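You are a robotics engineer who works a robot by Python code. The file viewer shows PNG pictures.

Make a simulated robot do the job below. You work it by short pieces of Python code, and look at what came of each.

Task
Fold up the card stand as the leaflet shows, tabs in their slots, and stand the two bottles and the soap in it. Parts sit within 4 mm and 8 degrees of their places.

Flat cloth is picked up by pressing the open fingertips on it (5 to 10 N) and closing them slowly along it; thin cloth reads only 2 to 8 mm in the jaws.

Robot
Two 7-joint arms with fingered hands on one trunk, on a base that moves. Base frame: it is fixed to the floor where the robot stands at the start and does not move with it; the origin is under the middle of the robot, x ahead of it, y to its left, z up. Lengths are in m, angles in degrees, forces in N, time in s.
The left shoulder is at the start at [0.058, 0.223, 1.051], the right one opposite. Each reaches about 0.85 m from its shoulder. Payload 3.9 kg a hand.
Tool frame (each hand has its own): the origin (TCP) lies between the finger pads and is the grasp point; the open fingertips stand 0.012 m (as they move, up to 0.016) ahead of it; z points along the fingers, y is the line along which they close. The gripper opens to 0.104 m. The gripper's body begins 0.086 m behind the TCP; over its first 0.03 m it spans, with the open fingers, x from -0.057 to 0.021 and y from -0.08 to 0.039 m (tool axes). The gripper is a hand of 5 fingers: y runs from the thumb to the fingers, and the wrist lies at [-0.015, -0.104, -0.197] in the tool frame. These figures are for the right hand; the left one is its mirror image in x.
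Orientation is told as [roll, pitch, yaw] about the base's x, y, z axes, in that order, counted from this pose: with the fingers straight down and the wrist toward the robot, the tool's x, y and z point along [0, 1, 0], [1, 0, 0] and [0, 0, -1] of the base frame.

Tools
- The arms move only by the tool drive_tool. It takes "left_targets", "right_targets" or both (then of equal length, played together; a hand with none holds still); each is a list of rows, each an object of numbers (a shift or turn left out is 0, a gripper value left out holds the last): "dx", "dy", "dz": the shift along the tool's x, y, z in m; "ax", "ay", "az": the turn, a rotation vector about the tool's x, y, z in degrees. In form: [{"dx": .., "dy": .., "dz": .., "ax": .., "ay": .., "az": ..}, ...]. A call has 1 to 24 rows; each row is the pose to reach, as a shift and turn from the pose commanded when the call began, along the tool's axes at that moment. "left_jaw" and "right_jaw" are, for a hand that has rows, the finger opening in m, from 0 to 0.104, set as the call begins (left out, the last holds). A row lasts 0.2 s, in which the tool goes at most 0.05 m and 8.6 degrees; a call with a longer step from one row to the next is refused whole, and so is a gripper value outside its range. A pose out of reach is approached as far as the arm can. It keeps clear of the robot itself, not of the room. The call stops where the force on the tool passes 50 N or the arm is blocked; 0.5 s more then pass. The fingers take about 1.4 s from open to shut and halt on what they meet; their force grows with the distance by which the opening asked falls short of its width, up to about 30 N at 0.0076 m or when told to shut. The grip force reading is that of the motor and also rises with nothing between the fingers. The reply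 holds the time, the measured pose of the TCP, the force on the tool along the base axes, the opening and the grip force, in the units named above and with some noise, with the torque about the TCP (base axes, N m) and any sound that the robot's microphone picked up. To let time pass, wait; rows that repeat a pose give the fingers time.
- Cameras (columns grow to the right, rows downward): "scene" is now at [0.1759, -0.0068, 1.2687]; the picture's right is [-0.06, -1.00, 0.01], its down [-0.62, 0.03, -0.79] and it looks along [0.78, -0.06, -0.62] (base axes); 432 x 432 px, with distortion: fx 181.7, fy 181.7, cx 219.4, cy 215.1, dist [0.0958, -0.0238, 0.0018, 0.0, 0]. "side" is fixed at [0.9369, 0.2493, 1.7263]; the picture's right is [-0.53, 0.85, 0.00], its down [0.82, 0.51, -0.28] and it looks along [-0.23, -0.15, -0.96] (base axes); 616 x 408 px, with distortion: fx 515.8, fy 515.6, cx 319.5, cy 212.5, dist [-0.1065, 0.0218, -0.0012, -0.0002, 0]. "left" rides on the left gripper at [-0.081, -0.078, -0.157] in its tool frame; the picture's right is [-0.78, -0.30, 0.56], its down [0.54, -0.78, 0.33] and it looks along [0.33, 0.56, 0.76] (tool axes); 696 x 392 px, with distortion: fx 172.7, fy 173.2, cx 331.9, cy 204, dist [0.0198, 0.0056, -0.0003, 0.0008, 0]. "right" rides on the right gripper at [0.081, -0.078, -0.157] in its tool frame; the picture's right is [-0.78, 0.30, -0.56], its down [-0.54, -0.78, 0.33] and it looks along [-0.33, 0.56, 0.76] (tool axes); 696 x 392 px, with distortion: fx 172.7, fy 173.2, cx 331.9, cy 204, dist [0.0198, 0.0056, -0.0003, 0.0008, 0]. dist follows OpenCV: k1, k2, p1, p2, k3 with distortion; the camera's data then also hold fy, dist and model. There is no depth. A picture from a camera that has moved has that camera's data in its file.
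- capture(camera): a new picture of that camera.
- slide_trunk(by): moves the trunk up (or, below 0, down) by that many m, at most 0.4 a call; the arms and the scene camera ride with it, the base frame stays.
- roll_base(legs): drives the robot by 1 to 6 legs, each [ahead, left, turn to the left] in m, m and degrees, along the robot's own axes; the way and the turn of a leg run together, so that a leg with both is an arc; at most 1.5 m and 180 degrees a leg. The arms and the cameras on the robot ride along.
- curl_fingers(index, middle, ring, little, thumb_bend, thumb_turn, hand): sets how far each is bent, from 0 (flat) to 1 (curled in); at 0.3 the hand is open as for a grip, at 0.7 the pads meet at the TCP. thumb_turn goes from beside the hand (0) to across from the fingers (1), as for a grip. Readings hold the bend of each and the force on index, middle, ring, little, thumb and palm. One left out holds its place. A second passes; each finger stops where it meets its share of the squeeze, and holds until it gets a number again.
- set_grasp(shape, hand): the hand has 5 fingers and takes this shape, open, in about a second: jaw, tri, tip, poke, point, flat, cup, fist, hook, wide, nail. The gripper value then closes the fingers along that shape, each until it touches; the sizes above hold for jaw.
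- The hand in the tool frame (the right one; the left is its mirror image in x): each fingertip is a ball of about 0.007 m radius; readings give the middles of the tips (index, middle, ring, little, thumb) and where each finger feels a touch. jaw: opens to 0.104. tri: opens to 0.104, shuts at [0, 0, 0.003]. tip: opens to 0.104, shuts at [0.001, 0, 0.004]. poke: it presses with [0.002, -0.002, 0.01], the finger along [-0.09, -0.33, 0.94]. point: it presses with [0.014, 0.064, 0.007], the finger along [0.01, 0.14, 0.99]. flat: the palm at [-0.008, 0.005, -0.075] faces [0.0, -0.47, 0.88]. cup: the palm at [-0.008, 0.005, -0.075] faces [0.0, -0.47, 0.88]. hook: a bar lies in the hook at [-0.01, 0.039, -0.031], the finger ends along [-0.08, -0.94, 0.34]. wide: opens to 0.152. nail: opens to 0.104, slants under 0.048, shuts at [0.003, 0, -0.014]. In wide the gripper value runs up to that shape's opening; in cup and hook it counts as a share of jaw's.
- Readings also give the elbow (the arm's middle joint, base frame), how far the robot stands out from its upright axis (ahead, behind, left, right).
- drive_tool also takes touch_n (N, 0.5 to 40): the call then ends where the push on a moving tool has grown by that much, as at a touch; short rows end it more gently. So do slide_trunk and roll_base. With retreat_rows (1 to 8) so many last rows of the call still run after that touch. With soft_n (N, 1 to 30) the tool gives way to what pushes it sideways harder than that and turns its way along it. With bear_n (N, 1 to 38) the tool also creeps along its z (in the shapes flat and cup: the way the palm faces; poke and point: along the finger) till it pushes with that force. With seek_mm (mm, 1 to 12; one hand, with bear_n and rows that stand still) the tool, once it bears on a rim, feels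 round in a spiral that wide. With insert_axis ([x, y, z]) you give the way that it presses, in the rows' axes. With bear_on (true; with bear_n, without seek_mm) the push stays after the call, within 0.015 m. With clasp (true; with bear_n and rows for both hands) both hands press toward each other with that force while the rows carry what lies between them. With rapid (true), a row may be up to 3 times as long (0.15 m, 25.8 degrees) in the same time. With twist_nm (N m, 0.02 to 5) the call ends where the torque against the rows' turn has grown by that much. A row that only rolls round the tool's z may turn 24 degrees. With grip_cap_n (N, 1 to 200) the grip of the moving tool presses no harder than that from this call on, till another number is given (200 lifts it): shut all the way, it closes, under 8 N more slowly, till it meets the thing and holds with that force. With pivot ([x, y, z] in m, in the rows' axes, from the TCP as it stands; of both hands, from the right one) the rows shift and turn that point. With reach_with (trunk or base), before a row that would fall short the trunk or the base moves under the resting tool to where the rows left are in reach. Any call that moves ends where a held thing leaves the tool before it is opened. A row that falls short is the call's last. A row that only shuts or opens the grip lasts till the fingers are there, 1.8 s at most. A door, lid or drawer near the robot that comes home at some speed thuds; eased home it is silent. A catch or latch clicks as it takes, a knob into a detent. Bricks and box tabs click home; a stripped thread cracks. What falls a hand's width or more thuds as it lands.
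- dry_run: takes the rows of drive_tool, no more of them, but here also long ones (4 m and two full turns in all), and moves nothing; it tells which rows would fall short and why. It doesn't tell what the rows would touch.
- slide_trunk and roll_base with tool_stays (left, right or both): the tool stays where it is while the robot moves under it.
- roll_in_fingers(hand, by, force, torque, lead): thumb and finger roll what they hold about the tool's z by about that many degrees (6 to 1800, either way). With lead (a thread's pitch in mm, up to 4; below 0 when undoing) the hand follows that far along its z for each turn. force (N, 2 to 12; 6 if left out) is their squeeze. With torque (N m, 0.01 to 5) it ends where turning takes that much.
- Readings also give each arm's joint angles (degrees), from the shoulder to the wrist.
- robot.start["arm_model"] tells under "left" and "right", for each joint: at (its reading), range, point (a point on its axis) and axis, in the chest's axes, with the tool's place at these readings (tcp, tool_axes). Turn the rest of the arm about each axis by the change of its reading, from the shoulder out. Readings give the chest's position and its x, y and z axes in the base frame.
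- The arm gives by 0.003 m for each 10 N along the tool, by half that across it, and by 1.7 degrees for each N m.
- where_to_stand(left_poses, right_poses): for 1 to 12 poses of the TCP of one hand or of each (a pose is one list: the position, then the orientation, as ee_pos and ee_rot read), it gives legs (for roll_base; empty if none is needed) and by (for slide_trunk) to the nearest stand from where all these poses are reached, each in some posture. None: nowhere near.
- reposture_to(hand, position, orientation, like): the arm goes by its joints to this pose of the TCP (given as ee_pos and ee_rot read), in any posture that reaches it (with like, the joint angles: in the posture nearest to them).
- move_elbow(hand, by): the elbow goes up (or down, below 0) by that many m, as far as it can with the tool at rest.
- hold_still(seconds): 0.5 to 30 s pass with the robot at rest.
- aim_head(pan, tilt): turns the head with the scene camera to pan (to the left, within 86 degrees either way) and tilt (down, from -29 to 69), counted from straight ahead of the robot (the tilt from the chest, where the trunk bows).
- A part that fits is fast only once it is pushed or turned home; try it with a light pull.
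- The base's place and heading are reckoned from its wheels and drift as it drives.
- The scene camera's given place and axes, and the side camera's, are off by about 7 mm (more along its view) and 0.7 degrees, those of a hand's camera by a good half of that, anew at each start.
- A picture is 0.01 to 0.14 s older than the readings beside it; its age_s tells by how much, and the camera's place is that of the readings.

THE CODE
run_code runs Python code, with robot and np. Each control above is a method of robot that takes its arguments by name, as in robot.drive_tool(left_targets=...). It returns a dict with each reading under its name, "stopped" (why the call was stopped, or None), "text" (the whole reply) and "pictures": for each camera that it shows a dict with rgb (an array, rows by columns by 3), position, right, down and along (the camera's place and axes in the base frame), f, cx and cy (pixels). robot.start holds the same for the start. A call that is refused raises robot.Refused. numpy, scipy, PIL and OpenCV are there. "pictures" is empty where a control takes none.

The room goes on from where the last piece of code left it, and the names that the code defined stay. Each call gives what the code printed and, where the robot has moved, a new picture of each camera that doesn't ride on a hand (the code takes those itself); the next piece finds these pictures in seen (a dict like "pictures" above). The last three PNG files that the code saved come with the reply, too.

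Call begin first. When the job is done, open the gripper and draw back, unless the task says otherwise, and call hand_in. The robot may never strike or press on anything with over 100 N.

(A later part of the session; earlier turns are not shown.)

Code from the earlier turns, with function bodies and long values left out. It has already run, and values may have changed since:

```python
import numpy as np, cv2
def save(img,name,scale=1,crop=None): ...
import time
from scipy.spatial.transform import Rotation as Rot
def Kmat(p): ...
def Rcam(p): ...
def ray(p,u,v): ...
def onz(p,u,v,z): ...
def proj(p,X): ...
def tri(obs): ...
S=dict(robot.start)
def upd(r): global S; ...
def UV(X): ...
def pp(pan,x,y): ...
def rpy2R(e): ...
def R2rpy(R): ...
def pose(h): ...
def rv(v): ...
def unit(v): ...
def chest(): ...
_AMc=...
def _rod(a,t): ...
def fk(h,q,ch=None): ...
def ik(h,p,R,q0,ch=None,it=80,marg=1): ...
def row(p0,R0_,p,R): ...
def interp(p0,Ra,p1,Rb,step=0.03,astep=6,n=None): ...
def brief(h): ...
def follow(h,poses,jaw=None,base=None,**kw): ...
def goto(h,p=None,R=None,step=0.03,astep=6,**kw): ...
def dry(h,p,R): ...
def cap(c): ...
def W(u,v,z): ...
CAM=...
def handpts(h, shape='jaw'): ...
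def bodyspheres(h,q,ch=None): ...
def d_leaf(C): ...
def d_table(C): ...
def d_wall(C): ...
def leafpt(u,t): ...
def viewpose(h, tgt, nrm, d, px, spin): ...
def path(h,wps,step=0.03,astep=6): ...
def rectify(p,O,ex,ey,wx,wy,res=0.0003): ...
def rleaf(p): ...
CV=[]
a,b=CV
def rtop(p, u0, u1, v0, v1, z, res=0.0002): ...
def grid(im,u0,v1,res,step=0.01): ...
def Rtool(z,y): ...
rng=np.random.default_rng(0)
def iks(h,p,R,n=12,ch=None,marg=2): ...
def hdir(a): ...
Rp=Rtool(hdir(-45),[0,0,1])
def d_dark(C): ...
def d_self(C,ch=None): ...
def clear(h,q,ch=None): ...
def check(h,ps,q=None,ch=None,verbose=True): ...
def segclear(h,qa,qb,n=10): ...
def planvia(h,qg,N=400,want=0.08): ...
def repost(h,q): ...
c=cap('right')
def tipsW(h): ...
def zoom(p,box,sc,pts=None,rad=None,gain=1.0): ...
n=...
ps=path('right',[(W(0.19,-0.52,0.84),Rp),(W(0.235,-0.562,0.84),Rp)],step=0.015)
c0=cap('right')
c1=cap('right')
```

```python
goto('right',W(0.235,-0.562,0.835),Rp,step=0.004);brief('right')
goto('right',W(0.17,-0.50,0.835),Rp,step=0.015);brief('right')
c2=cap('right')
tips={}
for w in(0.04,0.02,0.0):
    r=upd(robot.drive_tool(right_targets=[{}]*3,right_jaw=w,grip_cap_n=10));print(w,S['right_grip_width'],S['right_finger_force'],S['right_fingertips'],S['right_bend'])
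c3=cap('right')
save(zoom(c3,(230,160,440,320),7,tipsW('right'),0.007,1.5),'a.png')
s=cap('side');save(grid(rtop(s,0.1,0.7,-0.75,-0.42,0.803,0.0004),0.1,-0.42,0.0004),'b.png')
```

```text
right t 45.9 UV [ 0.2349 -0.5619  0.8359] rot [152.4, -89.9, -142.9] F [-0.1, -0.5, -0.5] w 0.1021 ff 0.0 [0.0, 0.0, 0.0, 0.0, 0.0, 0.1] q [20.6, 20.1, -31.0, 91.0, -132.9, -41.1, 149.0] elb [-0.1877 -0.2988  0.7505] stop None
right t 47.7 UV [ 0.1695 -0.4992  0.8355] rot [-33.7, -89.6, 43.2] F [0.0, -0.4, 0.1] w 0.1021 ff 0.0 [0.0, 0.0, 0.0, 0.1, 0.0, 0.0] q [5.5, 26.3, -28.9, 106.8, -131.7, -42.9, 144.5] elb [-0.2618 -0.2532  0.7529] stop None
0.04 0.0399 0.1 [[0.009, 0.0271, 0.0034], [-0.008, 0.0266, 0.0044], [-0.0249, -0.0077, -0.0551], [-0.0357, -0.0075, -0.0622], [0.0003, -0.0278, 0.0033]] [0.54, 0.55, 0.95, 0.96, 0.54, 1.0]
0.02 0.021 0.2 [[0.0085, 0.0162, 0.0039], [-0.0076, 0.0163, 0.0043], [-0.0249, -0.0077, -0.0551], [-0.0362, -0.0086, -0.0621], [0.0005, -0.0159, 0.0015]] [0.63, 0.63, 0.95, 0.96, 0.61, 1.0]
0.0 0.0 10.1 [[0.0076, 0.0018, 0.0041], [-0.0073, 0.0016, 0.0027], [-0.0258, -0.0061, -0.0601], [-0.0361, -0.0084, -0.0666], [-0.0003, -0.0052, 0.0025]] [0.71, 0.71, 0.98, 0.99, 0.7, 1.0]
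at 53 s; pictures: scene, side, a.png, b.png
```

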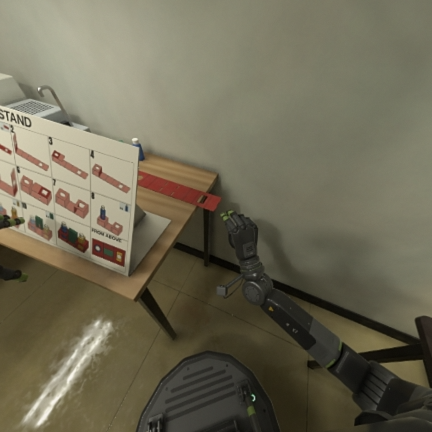

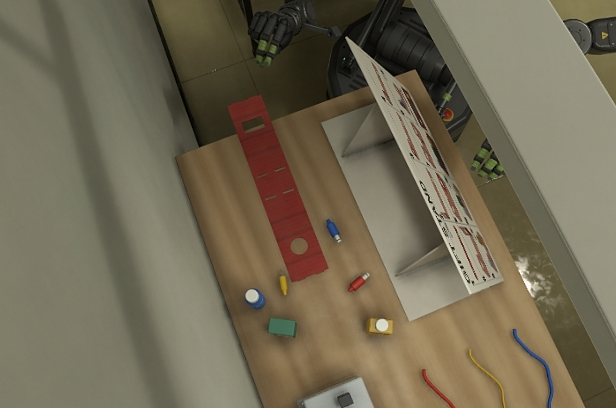

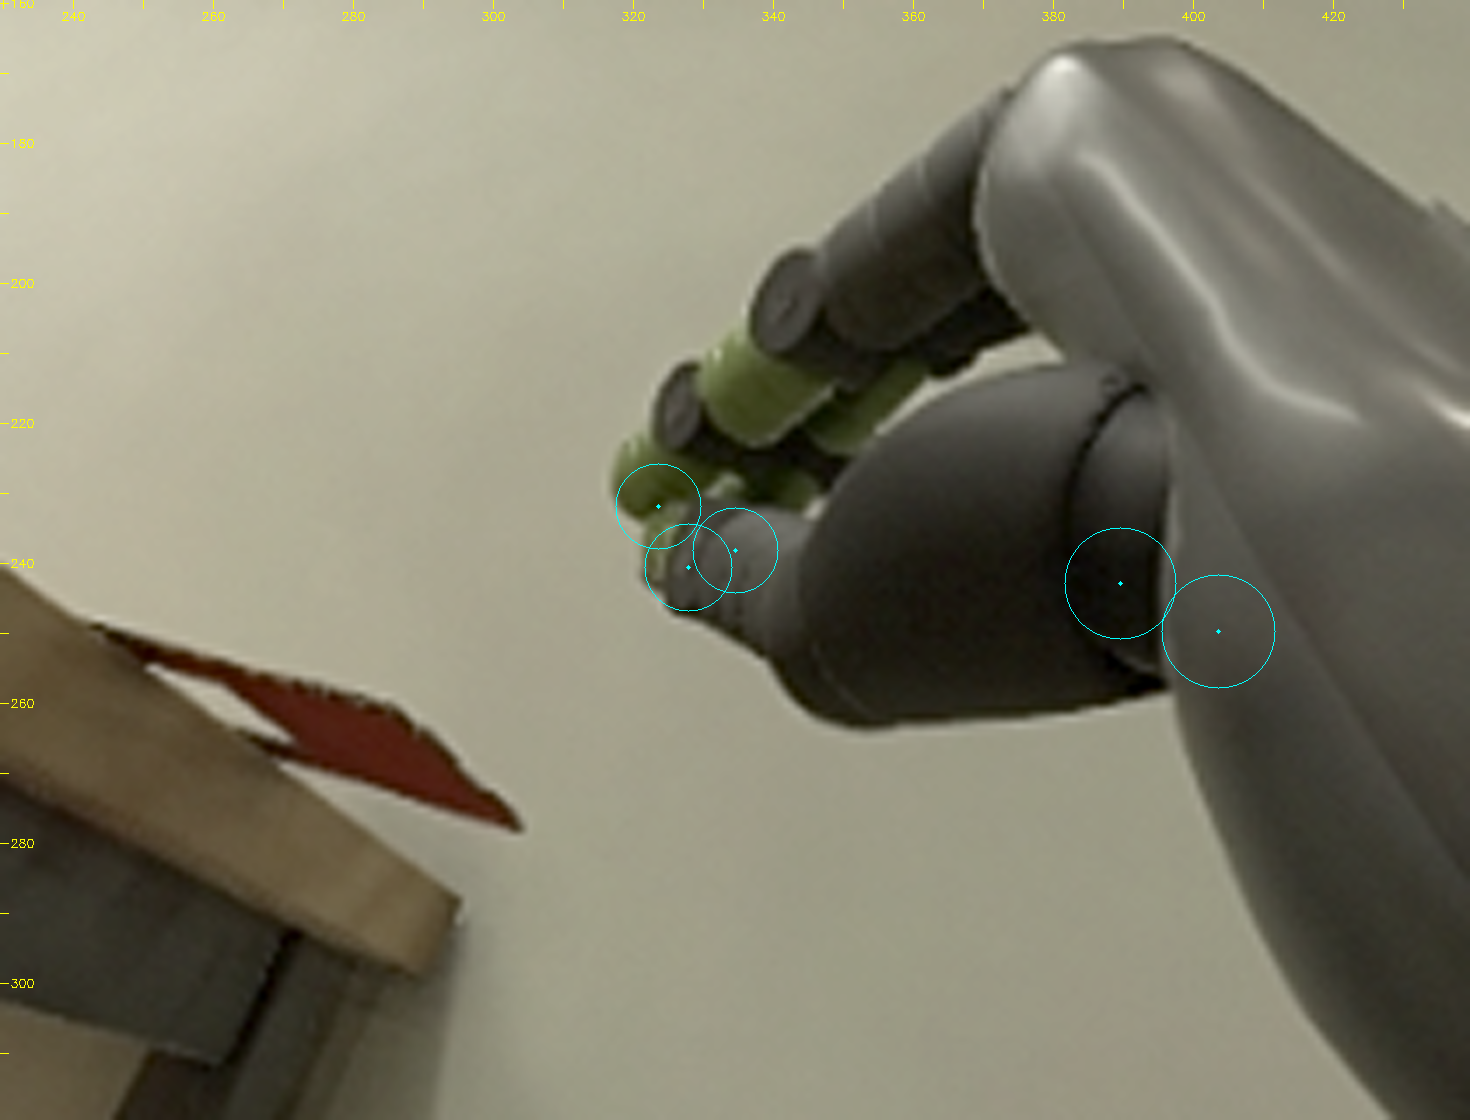

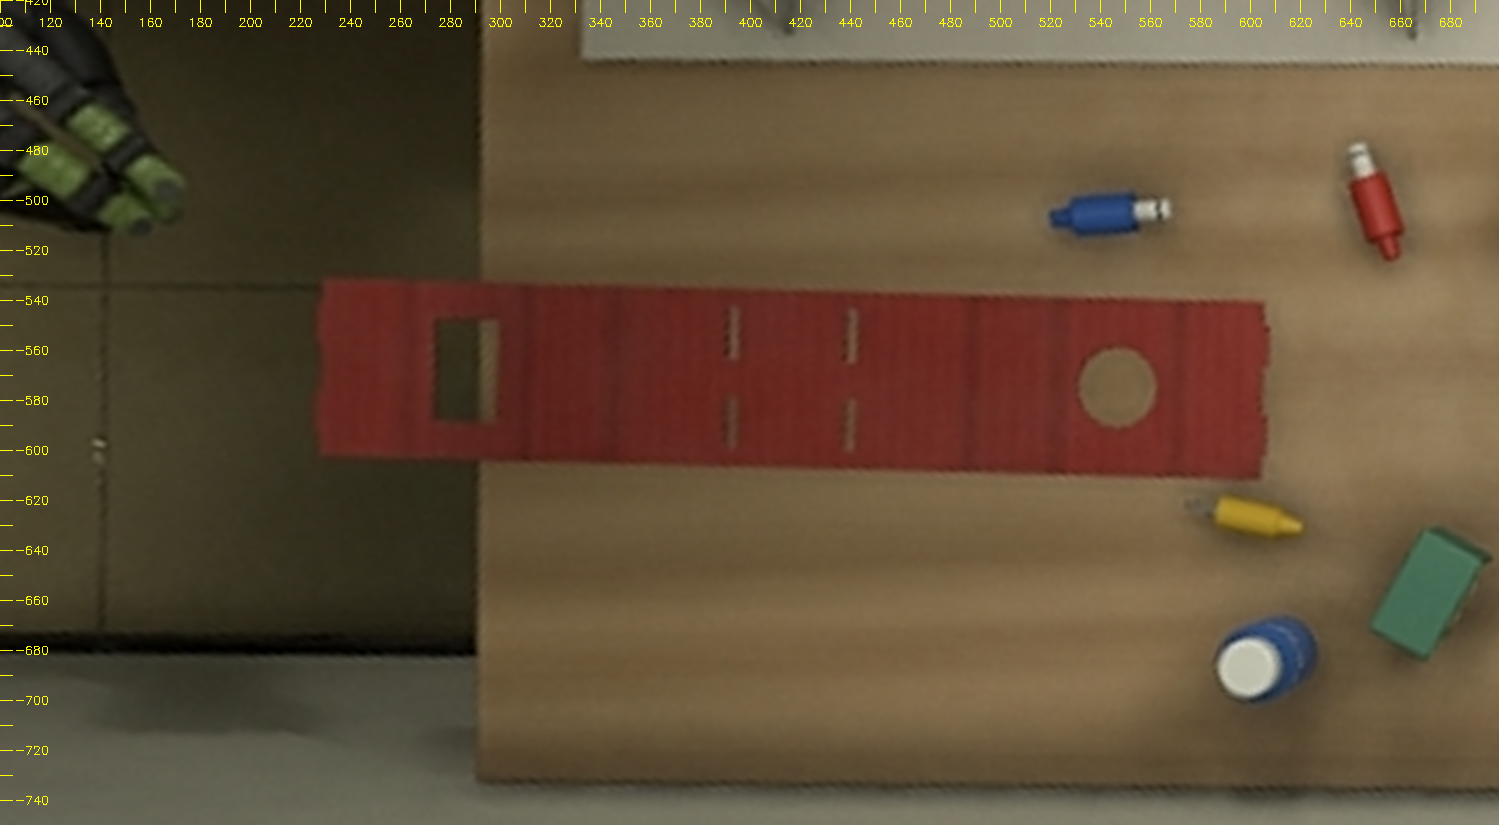

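```python
upd(robot.drive_tool(right_targets=[{}]*2,right_jaw=0.04))
res=[]
for pos in[(0.0,0.70,0.95),(0.05,0.65,1.0),(-0.05,0.7,0.85)]:
  for yaw in(90,110,130,150):
    for pitch in(0,-20):
     for roll in (0,-20,20):
        R=rv([0,0,yaw])@rpy2R([roll,pitch,0])
        ps=path('left',[(W(0.50,-0.05,0.95),None),((0.3,0.6,0.95),rpy2R([0,-20,50])),(pos,R)],step=0.05,astep=10)
        em,cm,q=check('left',ps,verbose=False)
        al=R@CAM['left'][1][:,2]
        if em<0.002 and cm.min()>0.04:res.append((al@unit([-0.7,-0.5,-0.4]),pos,yaw,pitch,roll,al,q.round()))
res.sort(key=lambda x:-x[0])
for x in res[:6]:print(x)
```

```text
at 54 s; pictures: scene, side
```

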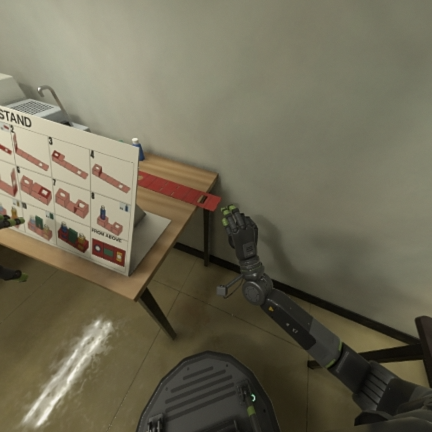

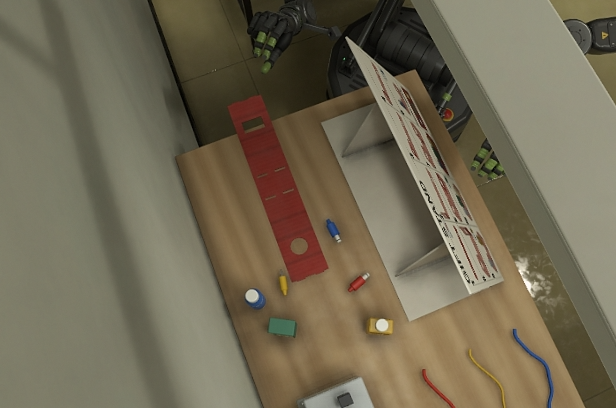

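```python
def jpath(h,qs,ch=None,step=0.035,astep=7):
    q0=np.array(S[h+'_joint angles'],float);out=[];qq=[]
    for q1 in qs:
        q1=np.array(q1,float)
        fine=[q0+(q1-q0)*t for t in np.linspace(0,1,201)];F=[fk(h,q,ch)[:2] for q in fine];last=F[0]
        for i in range(1,201):
            if i==200 or np.linalg.norm(F[i+1][0]-last[0])>step or np.degrees(Rot.from_matrix(last[1].T@F[i+1][1]).magnitude())>astep:
                out.append(F[i]);qq.append(fine[i]);last=F[i]
        q0=q1
    return out,qq
print(S['left_joint angles'])
q0=np.array(S['left_joint angles']);rg=_AMc['left'][5]
def sc(q):
    p,R,pts,_=fk('left',q);al=R@CAM['left'][1]@unit([0.3,-0.4,1])
    return al@unit([-0.65,-0.6,-0.4])-3*np.linalg.norm(p-[0.0,0.8,1.05])*0.3-2e-6*np.sum((q-q0)**2)
best=q0.copy();bs=sc(best)
for k in range(3000):
    v=np.clip(best+rng.normal(0,15*(1-k/3000)+1,7),rg[:,0]+10,rg[:,1]-10);s=sc(v)
    if s>bs:best,bs=v,s
p,R,pts,_=fk('left',best);print(best.round(),p,R@CAM['left'][1][:,2])
ps,qq=jpath('left',[best]);check('left',ps);print(len(ps),[UV(p).round(2).tolist() for p,R in ps[::4]])
```

```text
[69.8, 89.6, -71.7, 140.4, 17.2, -50.7, 87.3]
[ 160.   56.   98.   38.  154. -105.  162.] [-0.0077  0.7834  1.0462] [-0.4775 -0.3811 -0.7917]
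check left err 0.0392 clear leaf/table/wall/dark/self [0.0597 0.0746 0.4725 0.5839 0.2374] q [ 154.   55.   92.   38.  164. -104.  158.]
61 [[0.53, -0.21, 0.91], [0.58, -0.23, 1.0], [0.62, -0.22, 1.11], [0.63, -0.2, 1.22], [0.63, -0.15, 1.32], [0.61, -0.08, 1.4], [0.58, -0.01, 1.47], [0.54, 0.1, 1.51], [0.5, 0.23, 1.53], [0.46, 0.35, 1.49], [0.43, 0.46, 1.42], [0.44, 0.53, 1.31], [0.47, 0.55, 1.22], [0.52, 0.55, 1.14], [0.57, 0.52, 1.08], [0.63, 0.46, 1.05]]
at 54 s; pictures: none, as the robot has not moved
```

```python
tg=W(-0.45,0.5,0.55)
def sc(q):
    p,R,pts,_=fk('left',q);cp=p+R@CAM['left'][0];al=R@CAM['left'][1]@unit([0.8,-0.2,1])
    pen=max(0,0.5-cp[1])+max(0,0.85-cp[2])+max(0,cp[0]-0.1)+max(0,-0.15-p[0])+max(0,-0.15-pts[3][0])+max(0,0.4-p[1])
    return al@unit(tg-cp)-3*pen-1.0e-5*np.sum((q-q0)**2)
out=[]
for tr in range(4):
    best=np.clip(q0+rng.normal(0,40,7),rg[:,0]+10,rg[:,1]-10);bs=sc(best)
    for k in range(2500):
        v=np.clip(best+rng.normal(0,15*(1-k/2500)+1,7),rg[:,0]+10,rg[:,1]-10);s=sc(v)
        if s>bs:best,bs=v,s
    p,R,pts,_=fk('left',best);cp=p+R@CAM['left'][0];print(round(bs,2),best.round(),p,cp,(R@CAM['left'][1]).T@unit(tg-cp));out.append((bs,best))
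```

```text
0.86 [  43.  133. -100.  124.   94. -105.   64.] [-0.1441  0.4582  0.9129] [0.0361 0.5003 0.8576] [ 0.6611 -0.071   0.7468]
0.83 [  16.  106. -110.   99.  -24.   43.   83.] [-0.1479  0.4753  0.6854] [-0.0682  0.5     0.8596] [ 0.6852 -0.1446  0.7137]
0.83 [   4.  110. -100.  102.  -20.   39.   83.] [-0.1467  0.4951  0.7072] [-0.0611  0.5009  0.8803] [ 0.7043 -0.1717  0.6887]
0.72 [123.  63.   4.  98.  44.  75. 100.] [-0.1488  0.4022  1.3149] [0.0121 0.5047 1.2847] [ 0.7065 -0.1451  0.6925]
at 54 s; pictures: none, as the robot has not moved
```

```python
qa=[80,128,-75,135,17,-40,87]
ps,qq=jpath('left',[qa]);em,cm,q=check('left',ps);print([UV(p).round(2).tolist() for p,R in ps[::3]],UV(ps[-1][0]))
if em<0.003 and cm.min()>0.04:
    follow('left',ps);brief('left')
    goto('right',W(0.12,-0.50,0.90),Rp);brief('right')
    r=upd(robot.slide_trunk(by=0.15));brief('right');brief('left')
    for k in('trunk travel left (down, up)','robot x, y, heading','stands out','chest position','chest axes'):print(k,S[k])
```

```text
check left err 0.0 clear leaf/table/wall/dark/self [0.076  0.0825 0.5047 0.5839 0.2366] q [ 76. 129. -73. 135.  15. -39.  91.]
[[0.54, -0.18, 0.89], [0.61, -0.11, 0.93], [0.66, -0.03, 0.96], [0.68, 0.04, 0.99]] [0.6774 0.0375 0.9914]
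left t 57.4 UV [0.6776 0.0396 0.9894] rot [2.3, -40.3, 30.6] F [0.6, -1.0, 0.1] w 0.1037 ff 0.0 [0.1, 0.0, 0.1, 0.1, 0.0, 0.0] q [79.9, 128.4, -75.0, 134.9, 17.1, -39.5, 86.9] elb [0.3316 0.3832 1.1188] stop None
right t 58.5 UV [ 0.1192 -0.4997  0.8997] rot [-33.5, -89.7, 43.2] F [0.6, 0.3, -0.2] w 0.0397 ff 0.1 [0.1, 0.0, 0.0, 0.1, 0.0, 0.0] q [-2.1, 31.3, -18.0, 121.9, -124.4, -34.0, 141.3] elb [-0.3054 -0.2417  0.7694] stop None
right t 60.8 UV [ 0.119  -0.4998  1.0496] rot [123.0, -89.8, -113.4] F [0.0, 0.1, 0.0] w 0.0397 ff 0.0 [0.1, 0.1, 0.0, 0.0, 0.1, 0.0] q [6.4, 43.0, -37.1, 113.4, -107.8, -48.8, 133.8] elb [-0.3249 -0.2978  0.9645] stop None
left t 60.8 UV [0.6783 0.0381 1.1402] rot [2.0, -40.5, 30.8] F [-0.1, -0.5, 0.1] w 0.1037 ff 0.1 [0.0, 0.0, 0.0, 0.0, 0.1, 0.1] q [71.1, 118.6, -74.9, 130.5, 15.5, -44.6, 87.0] elb [0.3544 0.3949 1.2636] stop None
trunk travel left (down, up) [-0.325, 0.066]
robot x, y, heading [-0.0002, -0.0045, 0.1]
stands out [0.493, 0.353, 0.635, 0.517]
chest position [-0.0256, 0.0011, 1.2111]
chest axes [[0.9999, 0.0, -0.0164], [0.0, 1.0, -0.001], [0.0164, 0.001, 0.9999]]
at 61 s; pictures: scene, side
```

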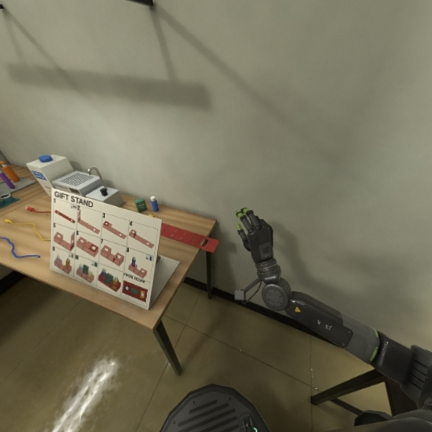

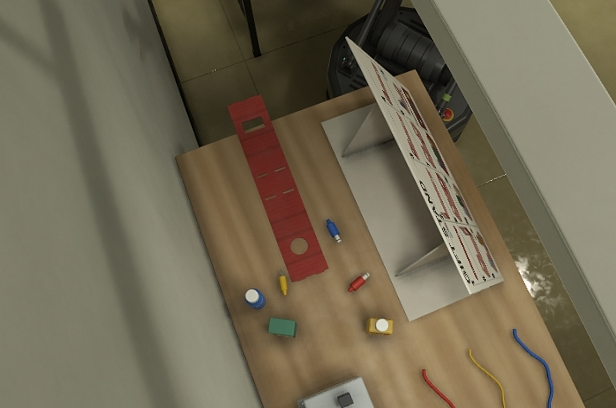

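```python
p,R=pose('left')
ps=path('left',[(p+[0,0,0.1],R)]);em,cm,q=check('left',ps);follow('left',ps);brief('left')
r=upd(robot.aim_head(pan=-86,tilt=40));d0=cap('scene')
r=upd(robot.roll_base(legs=[[0,0,-30]]));print(r['stopped'],S['robot x, y, heading'],S['stands out']);brief('left');brief('right')
d1=cap('scene');save(np.hstack([d0['rgb'],d1['rgb']]),'a.png',1.8)
```

```text
check left err 0.0001 clear leaf/table/wall/dark/self [0.4207 0.4126 0.7332 0.6475 0.2864] q [ 64. 120. -50. 126.  42. -47.  69.]
left t 62.2 UV [0.6769 0.0392 1.2404] rot [1.9, -40.4, 30.7] F [-0.7, -0.2, 0.5] w 0.1037 ff 0.0 [0.0, 0.1, 0.1, 0.1, 0.1, 0.0] q [63.4, 121.0, -49.8, 126.2, 42.8, -46.2, 69.6] elb [0.3482 0.3946 1.2944] stop None
None [0.0003, -0.0027, -30.4] [0.492, 0.353, 0.635, 0.517]
left t 66.1 UV [ 0.6026 -0.3116  1.2397] rot [1.9, -40.3, 0.2] F [-0.1, 0.8, -0.1] w 0.1037 ff 0.0 [0.1, 0.0, 0.0, 0.1, 0.1, 0.1] q [63.5, 121.0, -49.9, 126.3, 42.7, -46.2, 69.7] elb [0.4987 0.162  1.2942] stop None
right t 66.1 UV [-0.1511 -0.4904  1.0501] rot [131.8, -89.9, -152.7] F [1.2, 1.0, 0.1] w 0.0397 ff 0.1 [0.0, 0.0, 0.0, 0.0, 0.0, 0.1] q [6.4, 43.0, -37.0, 113.5, -107.8, -48.7, 133.7] elb [-0.4331 -0.0944  0.9645] stop None
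at 66 s; pictures: scene, side, a.png
```

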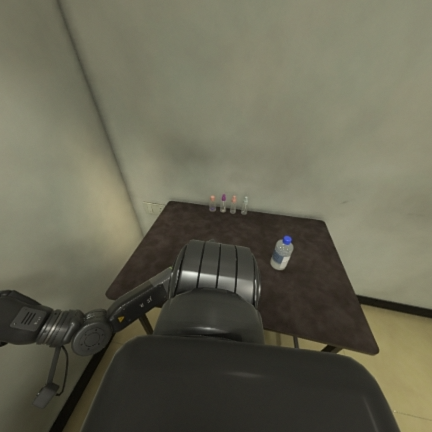

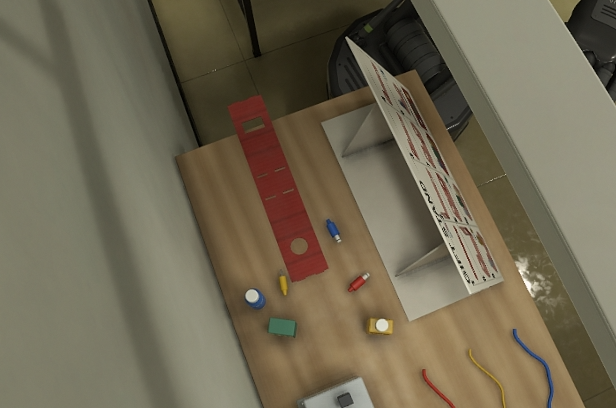

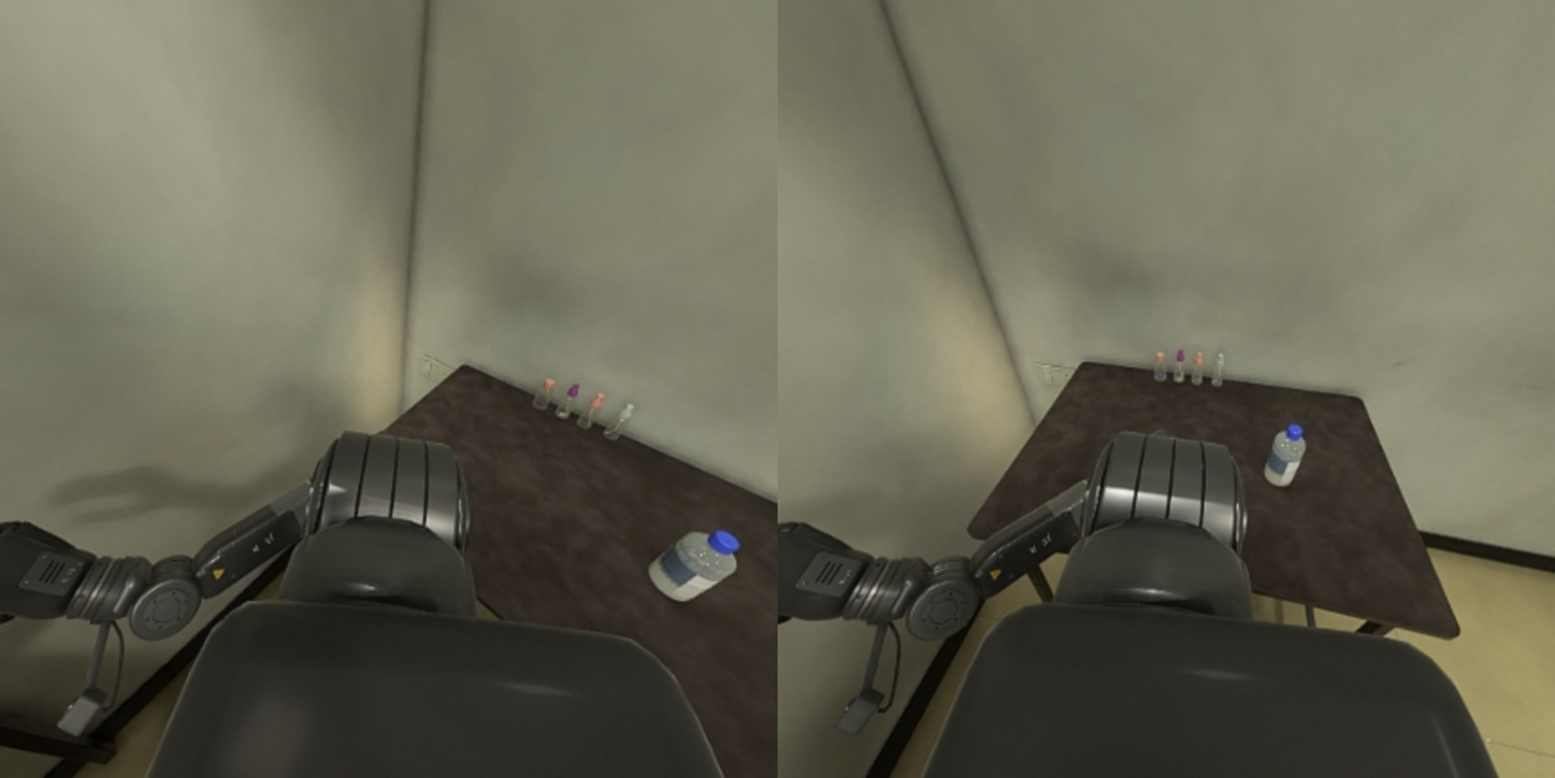

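```python
f=lambda x,y:((x%777.6)/1.8,y/1.8)
print('far corner',[UV(x) if i==0 else x for i,x in enumerate(tri([(d0,*f(463,364)),(d1,*f(1083,361)),pp(-85,1112,1018)]))])
print('cap',[UV(x) if i==0 else x for i,x in enumerate(tri([(d0,*f(725,541)),(d1,*f(1295,431))]))])
print('near corner',[UV(x) if i==0 else x for i,x in enumerate(tri([(d1,*f(966,533)),(a,880/2.2,740/2.2),(b,910/2.2,741/2.2)]))])
for z in(0.72,0.75):
    print(z,[UV(onz(d1,*f(*x),z)).round(3).tolist() for x in[(966,533),(1462,640),(1363,397),(1083,361),(1278,478),(1300,604)]])
print(UV(onz(d1,*f(1420,543),0)),UV(onz(d1,*f(1550,570),0)))
```

```text
far corner [array([-1.0048, -0.4793,  0.7142]), array([0.0063, 0.0066, 0.0046])]
cap [array([-0.644 ,  0.1918,  0.8658]), array([0.0006, 0.0006])]
near corner [array([-0.3599, -0.4661,  0.7442]), array([0.0036, 0.0016, 0.0029])]
0.72 [[-0.372, -0.486, 0.72], [-0.351, 0.456, 0.72], [-0.981, 0.473, 0.72], [-1.008, -0.479, 0.72], [-0.618, 0.182, 0.72], [-0.351, 0.195, 0.72]]
0.75 [[-0.36, -0.466, 0.75], [-0.34, 0.436, 0.75], [-0.943, 0.453, 0.75], [-0.969, -0.459, 0.75], [-0.596, 0.174, 0.75], [-0.34, 0.187, 0.75]]
[-0.9462  0.9325  0.    ] [-0.933   1.3805  0.    ]
at 66 s; pictures: none, as the robot has not moved
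```

```python
CH0=(np.array([0.0201,0.0,1.0565]),rv([0,9.68,0]))
CH1=(np.array([-0.0256,0.0,1.2111]),rv([0,0.94,0]))
LW,LTOP,LIN,HB=0.035,0.0485,0.034,0.0715
def foldpose(h,C,ex,a,g=0.017,dep=0.011,beta=0):
    # C: middle of the card's near side edge (mid thickness); ex: across the card, away from the robot
    sg=1 if h=='left' else -1
    es=sg*np.cross([0,0,1.],ex);ez=np.array([0,0,1.])
    ph=np.radians(np.cumsum(a));d=[np.cos(x)*es+np.sin(x)*ez for x in ph]
    p=C+HB*es+LW*d[0]+LTOP*d[1]+g*d[2]+dep*ex
    n=-np.sin(ph[2])*es+np.cos(ph[2])*ez
    b=np.radians(beta);R=Rtool(np.cos(b)*ex+np.sin(b)*d[2],-n)
    return p-0.003*R[:,2],R
def foldseq(keys,st=6):
    out=[np.array(keys[0],float)]
    for k in keys[1:]:
        k=np.array(k,float);a=out[-1];n=int(np.ceil(max(abs(k.sum()-a.sum()),np.abs(k-a).max())/st))
        out+=[a+(k-a)*i/n for i in range(1,n+1)]
    return out
KEYS=[(0,0,0),(85,12,5),(88,80,10),(90,82,95),(90,90,90)]
def track(h,ps,q,ch):
    rg=_AMc[h][5];m=999;em=0;Q=[];sm=9
    for p,R in ps:
        q,e=ik(h,p,R,q,ch,marg=0,it=20);em=max(em,e);m=min(m,np.min(q-rg[:,0]),np.min(rg[:,1]-q));Q.append(q)
        if em>0.003:break
        C,r=bodyspheres(h,q,ch);mk=np.ones(len(r),bool);mk[16:19]=False;sm=min(sm,(d_self(C[mk],ch)-r[mk]).min())
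    Q=np.array(Q);return em,m,sm,Q
t0=time.time()
for xe in(0.50,0.58,0.66):
  for yc in(0.0,0.1):
    ps=[foldpose('left',np.array([xe-0.022,yc,0.731]),np.array([1.,0,0]),a) for a in foldseq(KEYS,9)]
    best=[]
    for k in range(14):
        q,e=ik('left',*ps[0],rng.uniform(rg[:,0]*.8,rg[:,1]*.8),CH0,marg=5)
        if e>1e-3:continue
        em,m,sm,Q=track('left',ps,q,CH0)
        if em<0.003:best.append((round(m),round(sm,3),np.abs(np.diff(Q,axis=0)).max().round(),Q[0].round().tolist(),Q[-1].round().tolist()))
    best.sort(key=lambda x:-x[0]);print(xe,yc,len(best))
    for x in best[:3]:print('   ',x)
print(time.time()-t0)
```

```text
0.5 0.0 0
0.5 0.1 2
    (6, np.float64(-0.022), np.float64(9.0), [-2.0, -6.0, 11.0, 127.0, 8.0, -63.0, 166.0], [3.0, 35.0, -28.0, 116.0, -158.0, 1.0, 94.0])
    (5, np.float64(-0.02), np.float64(9.0), [-2.0, -6.0, 11.0, 127.0, 8.0, -63.0, 167.0], [3.0, 35.0, -28.0, 116.0, -157.0, 1.0, 94.0])
0.58 0.0 0
0.58 0.1 2
    (0, np.float64(-0.067), np.float64(10.0), [16.0, -18.0, 21.0, 114.0, 4.0, -64.0, 151.0], [19.0, 35.0, -36.0, 103.0, -164.0, -0.0, 108.0])
    (0, np.float64(-0.065), np.float64(10.0), [15.0, -17.0, 20.0, 114.0, 4.0, -64.0, 153.0], [19.0, 35.0, -36.0, 103.0, -164.0, -0.0, 108.0])
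0.66 0.0 0
0.66 0.1 1
    (11, np.float64(0.004), np.float64(8.0), [27.0, -11.0, 17.0, 97.0, 2.0, -60.0, 160.0], [37.0, 34.0, -47.0, 87.0, -150.0, -5.0, 102.0])
5.0162060260772705
at 66 s; pictures: none, as the robot has not moved
```

```python
def track(h,ps,q,ch,selfc=True):
    rg=_AMc[h][5];m=999;em=0;Q=[];sm=9
    for i,(p,R) in enumerate(ps):
        q,e=ik(h,p,R,q,ch,marg=0,it=12);em=max(em,e);m=min(m,np.min(q-rg[:,0]),np.min(rg[:,1]-q));Q.append(q)
        if em>0.003 or m<0.01:return 1,0,0,np.array(Q)
        if selfc and i%3==0:
            C,r=bodyspheres(h,q,ch);mk=np.ones(len(r),bool);mk[16:19]=False;sm=min(sm,(d_self(C[mk],ch)-r[mk]).min())
    return em,m,sm,np.array(Q)
t0=time.time();RES=[]
seq=foldseq(KEYS,12)
while time.time()-t0<100:
    xe=rng.uniform(0.5,0.75);yc=rng.uniform(-0.05,0.3);be=rng.choice([-20,-10,0,10,20,30]);yw=rng.choice([-20,0,0,0,20]);ci=rng.integers(2);ch=(CH0,CH1)[ci]
    ex=rv([0,0,yw])@np.array([1.,0,0])
    ps=[foldpose('left',np.array([xe-0.022,yc,0.731]),ex,a,beta=be) for a in seq]
    br=rng.integers(2)
    q0=[rng.uniform(0,60),rng.uniform(-10,60),rng.uniform(-60,30),100]+([150,50,-14] if br else [10,-50,160])
    q,e=ik('left',*ps[0],q0,ch,marg=10,it=30)
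    if e>1e-3:continue
    em,m,sm,Q=track('left',ps,q,ch)
    if em<0.003:RES.append((min(m,sm*400+10),round(m),round(sm,3),round(xe,2),round(yc,2),be,yw,ci,Q[0].round().tolist(),Q[-1].round().tolist()))
RES.sort(key=lambda x:-x[0]);print(len(RES))
for x in RES[:25]:print([float(y) for y in x[1:8]],x[8],x[9])
print()
for x in [x for x in RES if x[6]==0 and 0<=x[5]<=10][:10]:print([float(y) for y in x[1:8]],x[8],x[9])
```

```text
273
[29.0, 0.117, 0.61, 0.08, -20.0, -20.0, 0.0] [33.0, 17.0, 3.0, 81.0, 53.0, -68.0, 132.0] [60.0, 37.0, -92.0, 70.0, -135.0, -53.0, 96.0]
[27.0, 0.104, 0.61, 0.01, -20.0, -20.0, 0.0] [33.0, 13.0, -4.0, 85.0, 46.0, -65.0, 140.0] [68.0, 29.0, -108.0, 70.0, -117.0, -55.0, 84.0]
[27.0, 0.135, 0.71, 0.27, -20.0, 0.0, 0.0] [44.0, 22.0, 21.0, 59.0, 46.0, -64.0, 124.0] [58.0, 38.0, -81.0, 44.0, -137.0, -59.0, 108.0]
[26.0, 0.059, 0.56, -0.05, -20.0, -20.0, 0.0] [24.0, 3.0, -2.0, 99.0, 35.0, -69.0, 144.0] [65.0, 27.0, -107.0, 80.0, -109.0, -51.0, 68.0]
[26.0, 0.132, 0.71, 0.2, -20.0, 0.0, 0.0] [38.0, 20.0, 11.0, 70.0, 46.0, -60.0, 137.0] [64.0, 36.0, -96.0, 53.0, -118.0, -57.0, 94.0]
[25.0, 0.165, 0.68, 0.3, -20.0, 0.0, 0.0] [37.0, 33.0, 9.0, 63.0, 62.0, -59.0, 130.0] [59.0, 44.0, -90.0, 51.0, -128.0, -62.0, 103.0]
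[24.0, 0.149, 0.61, 0.11, -20.0, -20.0, 0.0] [34.0, 29.0, -8.0, 78.0, 66.0, -60.0, 135.0] [64.0, 39.0, -101.0, 68.0, -131.0, -59.0, 96.0]
[24.0, 0.104, 0.64, 0.15, -20.0, 0.0, 0.0] [24.0, 13.0, 15.0, 93.0, 39.0, -66.0, 145.0] [57.0, 42.0, -91.0, 75.0, -113.0, -51.0, 74.0]
[23.0, 0.079, 0.6, 0.19, -10.0, 0.0, 0.0] [18.0, 8.0, 22.0, 103.0, 31.0, -67.0, 149.0] [31.0, 50.0, -54.0, 91.0, -136.0, -29.0, 89.0]
[21.0, 0.069, 0.65, 0.19, -10.0, 0.0, 0.0] [28.0, 5.0, 24.0, 92.0, 27.0, -67.0, 144.0] [40.0, 45.0, -58.0, 80.0, -143.0, -29.0, 99.0]
[21.0, 0.17, 0.55, 0.29, -20.0, 0.0, 0.0] [10.0, 31.0, 26.0, 93.0, 64.0, -65.0, 135.0] [31.0, 60.0, -64.0, 83.0, -135.0, -55.0, 90.0]
[21.0, 0.145, 0.63, 0.21, -20.0, 0.0, 0.0] [23.0, 24.0, 13.0, 89.0, 50.0, -62.0, 144.0] [57.0, 48.0, -92.0, 74.0, -116.0, -55.0, 81.0]
[20.0, 0.128, 0.71, 0.09, -20.0, -20.0, 0.0] [56.0, 23.0, -20.0, 47.0, 71.0, -53.0, 124.0] [72.0, 17.0, -122.0, 31.0, -114.0, -72.0, 111.0]
[19.0, 0.162, 0.63, 0.17, -20.0, -20.0, 0.0] [41.0, 32.0, -8.0, 65.0, 74.0, -61.0, 123.0] [59.0, 41.0, -89.0, 58.0, -145.0, -64.0, 110.0]
[19.0, 0.073, 0.69, -0.04, -10.0, -20.0, 0.0] [43.0, 1.0, -5.0, 70.0, 29.0, -56.0, 149.0] [69.0, 19.0, -98.0, 55.0, -128.0, -41.0, 103.0]
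[19.0, 0.14, 0.68, 0.27, -10.0, 0.0, 0.0] [32.0, 25.0, 13.0, 76.0, 44.0, -57.0, 147.0] [52.0, 49.0, -73.0, 66.0, -140.0, -42.0, 110.0]
[18.0, 0.088, 0.54, -0.04, -20.0, -20.0, 0.0] [21.0, 12.0, -8.0, 103.0, 40.0, -65.0, 151.0] [70.0, 28.0, -117.0, 85.0, -102.0, -57.0, 63.0]
[18.0, 0.037, 0.56, 0.09, 30.0, 0.0, 0.0] [15.0, 1.0, -15.0, 110.0, 146.0, 76.0, 42.0] [31.0, 40.0, -40.0, 115.0, 35.0, -36.0, -60.0]
[18.0, 0.085, 0.65, 0.09, -20.0, 0.0, 0.0] [24.0, 9.0, 7.0, 96.0, 31.0, -64.0, 152.0] [64.0, 34.0, -101.0, 74.0, -99.0, -54.0, 65.0]
[18.0, 0.095, 0.72, 0.25, 30.0, 20.0, 0.0] [38.0, 7.0, -4.0, 77.0, 146.0, 72.0, 53.0] [48.0, 42.0, -42.0, 84.0, 45.0, -26.0, -61.0]
[17.0, 0.045, 0.72, 0.18, 20.0, 20.0, 0.0] [33.0, -6.0, 3.0, 85.0, 141.0, 65.0, 39.0] [32.0, 11.0, -9.0, 88.0, 31.0, -35.0, -94.0]
[17.0, 0.146, 0.67, 0.09, -20.0, -20.0, 0.0] [47.0, 29.0, -22.0, 64.0, 72.0, -53.0, 133.0] [74.0, 27.0, -120.0, 52.0, -115.0, -68.0, 99.0]
[18.0, 0.017, 0.5, 0.04, 20.0, 0.0, 0.0] [3.0, -2.0, -18.0, 121.0, 146.0, 71.0, 34.0] [5.0, 13.0, -21.0, 123.0, 29.0, -41.0, -95.0]
[17.0, 0.128, 0.72, 0.1, -20.0, -20.0, 0.0] [58.0, 22.0, -18.0, 42.0, 71.0, -54.0, 120.0] [71.0, 16.0, -119.0, 26.0, -118.0, -73.0, 115.0]
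[17.0, 0.049, 0.59, 0.07, 30.0, 0.0, 0.0] [21.0, 3.0, -19.0, 104.0, 147.0, 77.0, 47.0] [33.0, 34.0, -38.0, 109.0, 39.0, -38.0, -67.0]

[12.0, 0.055, 0.66, 0.19, 0.0, 0.0, 0.0] [27.0, 3.0, 18.0, 94.0, 15.0, -61.0, 159.0] [40.0, 46.0, -53.0, 85.0, -152.0, -15.0, 114.0]
[10.0, 0.047, 0.56, 0.19, 0.0, 0.0, 0.0] [10.0, 4.0, 20.0, 113.0, 20.0, -65.0, 162.0] [15.0, 50.0, -35.0, 105.0, -154.0, -11.0, 107.0]
[10.0, 0.011, 0.67, -0.02, 10.0, 0.0, 0.0] [27.0, -11.0, -10.0, 91.0, 154.0, 60.0, 22.0] [29.0, 2.0, -23.0, 86.0, 43.0, -25.0, -117.0]
[10.0, 0.021, 0.57, 0.15, 0.0, 0.0, 0.0] [12.0, -2.0, 17.0, 113.0, 13.0, -65.0, 162.0] [18.0, 44.0, -37.0, 104.0, -150.0, -6.0, 100.0]
[10.0, 0.014, 0.65, 0.11, 0.0, 0.0, 0.0] [24.0, -7.0, 15.0, 100.0, 4.0, -61.0, 162.0] [35.0, 36.0, -47.0, 90.0, -146.0, -6.0, 98.0]
[10.0, 0.017, 0.63, 0.12, 0.0, 0.0, 0.0] [21.0, -5.0, 15.0, 104.0, 7.0, -62.0, 162.0] [31.0, 39.0, -44.0, 94.0, -146.0, -6.0, 98.0]
[10.0, 0.029, 0.68, -0.04, 10.0, 0.0, 0.0] [31.0, -8.0, -17.0, 86.0, 154.0, 62.0, 30.0] [68.0, 23.0, -89.0, 82.0, 138.0, 25.0, -154.0]
[10.0, 0.027, 0.65, 0.13, 0.0, 0.0, 0.0] [24.0, -4.0, 15.0, 99.0, 7.0, -62.0, 162.0] [35.0, 39.0, -48.0, 90.0, -145.0, -8.0, 101.0]
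[10.0, 0.057, 0.67, 0.17, 0.0, 0.0, 0.0] [28.0, 3.0, 16.0, 93.0, 13.0, -60.0, 162.0] [42.0, 44.0, -55.0, 84.0, -147.0, -14.0, 109.0]
[10.0, 0.003, 0.58, 0.13, 0.0, 0.0, 0.0] [13.0, -5.0, 15.0, 113.0, 9.0, -64.0, 162.0] [19.0, 40.0, -37.0, 103.0, -150.0, -3.0, 97.0]
at 66 s; pictures: none, as the robot has not moved
```

```python
KEYS=[(0,0,0),(45,18,12),(82,45,30),(90,80,65),(90,84,96),(90,90,90)]
seq=foldseq(KEYS,12)
def spheres2(h,q,ch,closed=True):
    C,r=bodyspheres(h,q,ch)
    if closed:
        p,R,_,_=fk(h,q,ch);s=handpts(h)[:9].copy()
        s[:,:3]=[(0.008,0.004,0.003),(-0.008,0.004,0.003),(-0.025,-0.008,-0.055),(-0.036,-0.008,-0.062),(0,-0.008,0.002),(0,-0.022,-0.035),(0,-0.03,-0.08),(0.008,0.035,-0.03),(-0.03,0.035,-0.05)]
        if h=='left':s[:,0]*=-1
        C[:9]=p+s[:,:3]@R.T
    return C,r
def armgap(A,B):
    return (np.linalg.norm(A[0][:,None]-B[0][None],axis=2)-A[1][:,None]-B[1][None]).min()
t0=time.time();RES=[]
while time.time()-t0<120:
    xe=rng.uniform(0.52,0.68);yc=rng.uniform(-0.1,0.2);be=rng.choice([-10,-15]);yw=rng.choice([-30,-20,-10,0]);ch=CH0
    ex=rv([0,0,yw])@np.array([1.,0,0]);es=np.cross([0,0,1.],ex);Cc=np.array([xe-0.022,yc,0.731])
    ps=[foldpose('left',Cc,ex,a,g=0.015,beta=be) for a in seq]
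    q,e=ik('left',*ps[0],[rng.uniform(10,50),rng.uniform(-5,35),rng.uniform(-20,25),95,30,-65,145],ch,marg=15,it=30)
    if e>1e-3:continue
    em,m,sm,Q=track('left',ps,q,ch)
    if em>0.003 or m<15 or sm<0.02:continue
    SL=[spheres2('left',q,ch) for q in Q[::2]];A=(np.vstack([s[0] for s in SL]),np.concatenate([s[1] for s in SL]))
    bh=None
    for k in range(12):
        e_=[rng.uniform(-20,40),rng.uniform(-35,0),rng.uniform(30,130)];Rh=rpy2R(e_)
        if Rh[2,2]>-0.8:continue
        qh,e=ik('right',Cc-0.04*es+0.05*ex+[0,0,0.01],Rh,[60,20,-50,70,50,-70,50],ch,marg=10,it=30)
        if e>1e-3:continue
        B=spheres2('right',qh,ch);g=armgap(A,B)
        if bh is None or g>bh[0]:bh=(g,np.round(e_).tolist(),qh.round().tolist())
    if bh:RES.append((min(m,bh[0]*800),round(m),round(sm,3),round(xe,2),round(yc,2),be,yw,round(bh[0],3),Q[0].round().tolist(),Q[-1].round().tolist(),bh[1],bh[2]))
RES.sort(key=lambda x:-x[0]);print(len(RES))
for x in RES[:14]:print([float(y) for y in x[1:8]],*x[8:])
```

```text
388
[28.0, 0.092, 0.67, 0.1, -15.0, -10.0, 0.037] [34.0, 8.0, 11.0, 81.0, 35.0, -65.0, 140.0] [56.0, 36.0, -80.0, 68.0, -136.0, -41.0, 97.0] [20.0, -4.0, 43.0] [83.0, -9.0, -44.0, 12.0, 79.0, -56.0, -34.0]
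[27.0, 0.065, 0.53, -0.06, -15.0, -30.0, 0.037] [25.0, 5.0, -6.0, 97.0, 38.0, -69.0, 143.0] [57.0, 31.0, -91.0, 84.0, -137.0, -37.0, 90.0] [28.0, -11.0, 37.0] [47.0, 42.0, -41.0, 93.0, 86.0, -52.0, -7.0]
[27.0, 0.062, 0.56, -0.01, -15.0, -20.0, 0.037] [22.0, 4.0, 1.0, 100.0, 34.0, -69.0, 145.0] [51.0, 35.0, -83.0, 86.0, -132.0, -35.0, 83.0] [35.0, -13.0, 31.0] [50.0, 31.0, -42.0, 83.0, 84.0, -49.0, -4.0]
[26.0, 0.066, 0.57, 0.01, -15.0, -20.0, 0.037] [24.0, 4.0, 4.0, 97.0, 36.0, -70.0, 141.0] [50.0, 37.0, -80.0, 84.0, -138.0, -35.0, 90.0] [25.0, -2.0, 41.0] [61.0, 24.0, -48.0, 75.0, 76.0, -63.0, -4.0]
[25.0, 0.094, 0.63, 0.12, -15.0, -10.0, 0.032] [27.0, 10.0, 13.0, 91.0, 38.0, -68.0, 141.0] [48.0, 42.0, -74.0, 78.0, -139.0, -39.0, 94.0] [12.0, -18.0, 50.0] [66.0, 9.0, -53.0, 58.0, 77.0, -45.0, -24.0]
[25.0, 0.074, 0.58, -0.09, -15.0, -30.0, 0.031] [34.0, 4.0, -12.0, 85.0, 38.0, -63.0, 144.0] [66.0, 22.0, -102.0, 72.0, -126.0, -43.0, 90.0] [26.0, -5.0, 46.0] [58.0, 33.0, -40.0, 70.0, 91.0, -70.0, -24.0]
[25.0, 0.071, 0.67, 0.04, -15.0, -10.0, 0.037] [34.0, 2.0, 7.0, 84.0, 27.0, -63.0, 145.0] [59.0, 29.0, -85.0, 67.0, -125.0, -39.0, 87.0] [21.0, -5.0, 41.0] [76.0, 4.0, -44.0, 30.0, 80.0, -59.0, -29.0]
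[25.0, 0.085, 0.64, -0.05, -15.0, -30.0, 0.035] [44.0, 5.0, -7.0, 69.0, 43.0, -62.0, 135.0] [67.0, 20.0, -98.0, 57.0, -139.0, -49.0, 108.0] [27.0, -23.0, 44.0] [57.0, 25.0, -35.0, 57.0, 101.0, -60.0, -44.0]
[24.0, 0.09, 0.67, -0.06, -15.0, -30.0, 0.037] [51.0, 3.0, -9.0, 56.0, 45.0, -57.0, 132.0] [70.0, 11.0, -104.0, 42.0, -135.0, -55.0, 113.0] [29.0, -10.0, 31.0] [64.0, 22.0, -38.0, 52.0, 87.0, -59.0, -22.0]
[24.0, 0.109, 0.64, 0.14, -15.0, -10.0, 0.037] [29.0, 14.0, 11.0, 87.0, 42.0, -66.0, 141.0] [51.0, 43.0, -75.0, 75.0, -140.0, -41.0, 98.0] [24.0, -16.0, 42.0] [67.0, 3.0, -48.0, 46.0, 80.0, -47.0, -23.0]
[24.0, 0.101, 0.59, 0.11, -15.0, -10.0, 0.037] [20.0, 14.0, 10.0, 100.0, 41.0, -67.0, 146.0] [45.0, 46.0, -74.0, 87.0, -133.0, -38.0, 86.0] [25.0, -2.0, 39.0] [66.0, 9.0, -52.0, 62.0, 69.0, -58.0, 3.0]
[25.0, 0.058, 0.53, -0.01, -15.0, -20.0, 0.031] [17.0, 4.0, 2.0, 107.0, 34.0, -70.0, 146.0] [46.0, 38.0, -80.0, 93.0, -132.0, -32.0, 78.0] [21.0, -25.0, 58.0] [49.0, 32.0, -42.0, 83.0, 100.0, -55.0, -41.0]
[24.0, 0.096, 0.58, 0.03, -15.0, -20.0, 0.034] [25.0, 12.0, -1.0, 96.0, 41.0, -65.0, 146.0] [55.0, 38.0, -87.0, 83.0, -133.0, -39.0, 88.0] [19.0, -24.0, 43.0] [54.0, 30.0, -50.0, 83.0, 83.0, -39.0, -18.0]
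[26.0, 0.088, 0.57, 0.1, -15.0, -10.0, 0.03] [17.0, 11.0, 12.0, 104.0, 39.0, -68.0, 146.0] [40.0, 46.0, -70.0, 90.0, -134.0, -36.0, 84.0] [10.0, -9.0, 52.0] [65.0, 14.0, -57.0, 74.0, 66.0, -54.0, -7.0]
at 66 s; pictures: none, as the robot has not moved
```

```python
DK=dict(u=-0.345,v0=-0.48,z=0.735)
r=upd(robot.roll_base(legs=[[0,0,30.4]]));print(r['stopped'],S['robot x, y, heading'])
r=upd(robot.aim_head(pan=-15,tilt=42))
r=upd(robot.slide_trunk(by=-0.12));brief('right');brief('left');print(S['chest position'],S['chest axes'])
Rp=Rtool(hdir(-55),[0,0,1])
ps=path('right',[(W(0.19,-0.485,0.86),Rp),(W(0.205,-0.495,0.804),Rp)]);em,cm,q=check('right',ps)
if em<0.003 and cm.min()>0.025:
    follow('right',ps);brief('right')
    c4=cap('right');save(zoom(c4,(230,160,400,300),7,[W(0.222,-0.5334,0.803),W(0.2201,-0.6038,0.803),W(0.2859,-0.7378,0.801)],None,1.5),'a.png')
```

```text
None [-0.0014, -0.0021, 0.7]
right t 71.9 UV [ 0.1242 -0.4991  0.9315] rot [160.6, -89.8, -150.4] F [0.8, 0.3, -0.6] w 0.0397 ff 0.0 [0.0, 0.0, 0.1, 0.0, 0.1, 0.0] q [8.6, 46.4, -37.7, 118.8, -106.7, -51.7, 131.0] elb [-0.3246 -0.3207  0.8509] stop None
left t 71.9 UV [0.6762 0.0434 1.123 ] rot [1.8, -40.6, 31.4] F [0.0, 0.1, 0.2] w 0.1037 ff 0.1 [0.1, 0.1, 0.0, 0.0, 0.0, 0.0] q [70.7, 128.1, -51.7, 129.0, 45.2, -41.7, 69.8] elb [0.3248 0.3852 1.1796] stop None
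[0.0027, 0.0001, 1.0909] [[0.9928, 0.0096, -0.1198], [-0.0097, 1.0, -0.0008], [0.1197, 0.002, 0.9928]]
check right err 0.0 clear leaf/table/wall/dark/self [0.1454 0.0749 0.2144 0.0378 0.1487] q [  16.   22.  -48.   86. -120.  -65.  131.]
right t 73.6 UV [ 0.2054 -0.4962  0.8027] rot [85.9, -89.6, -86.4] F [0.0, -0.1, -0.4] w 0.0397 ff 0.1 [0.1, 0.0, 0.0, 0.0, 0.0, 0.1] q [16.3, 22.2, -48.5, 86.8, -119.3, -65.3, 131.3] elb [-0.2036 -0.2824  0.7843] stop None
at 74 s; pictures: scene, side, a.png
```

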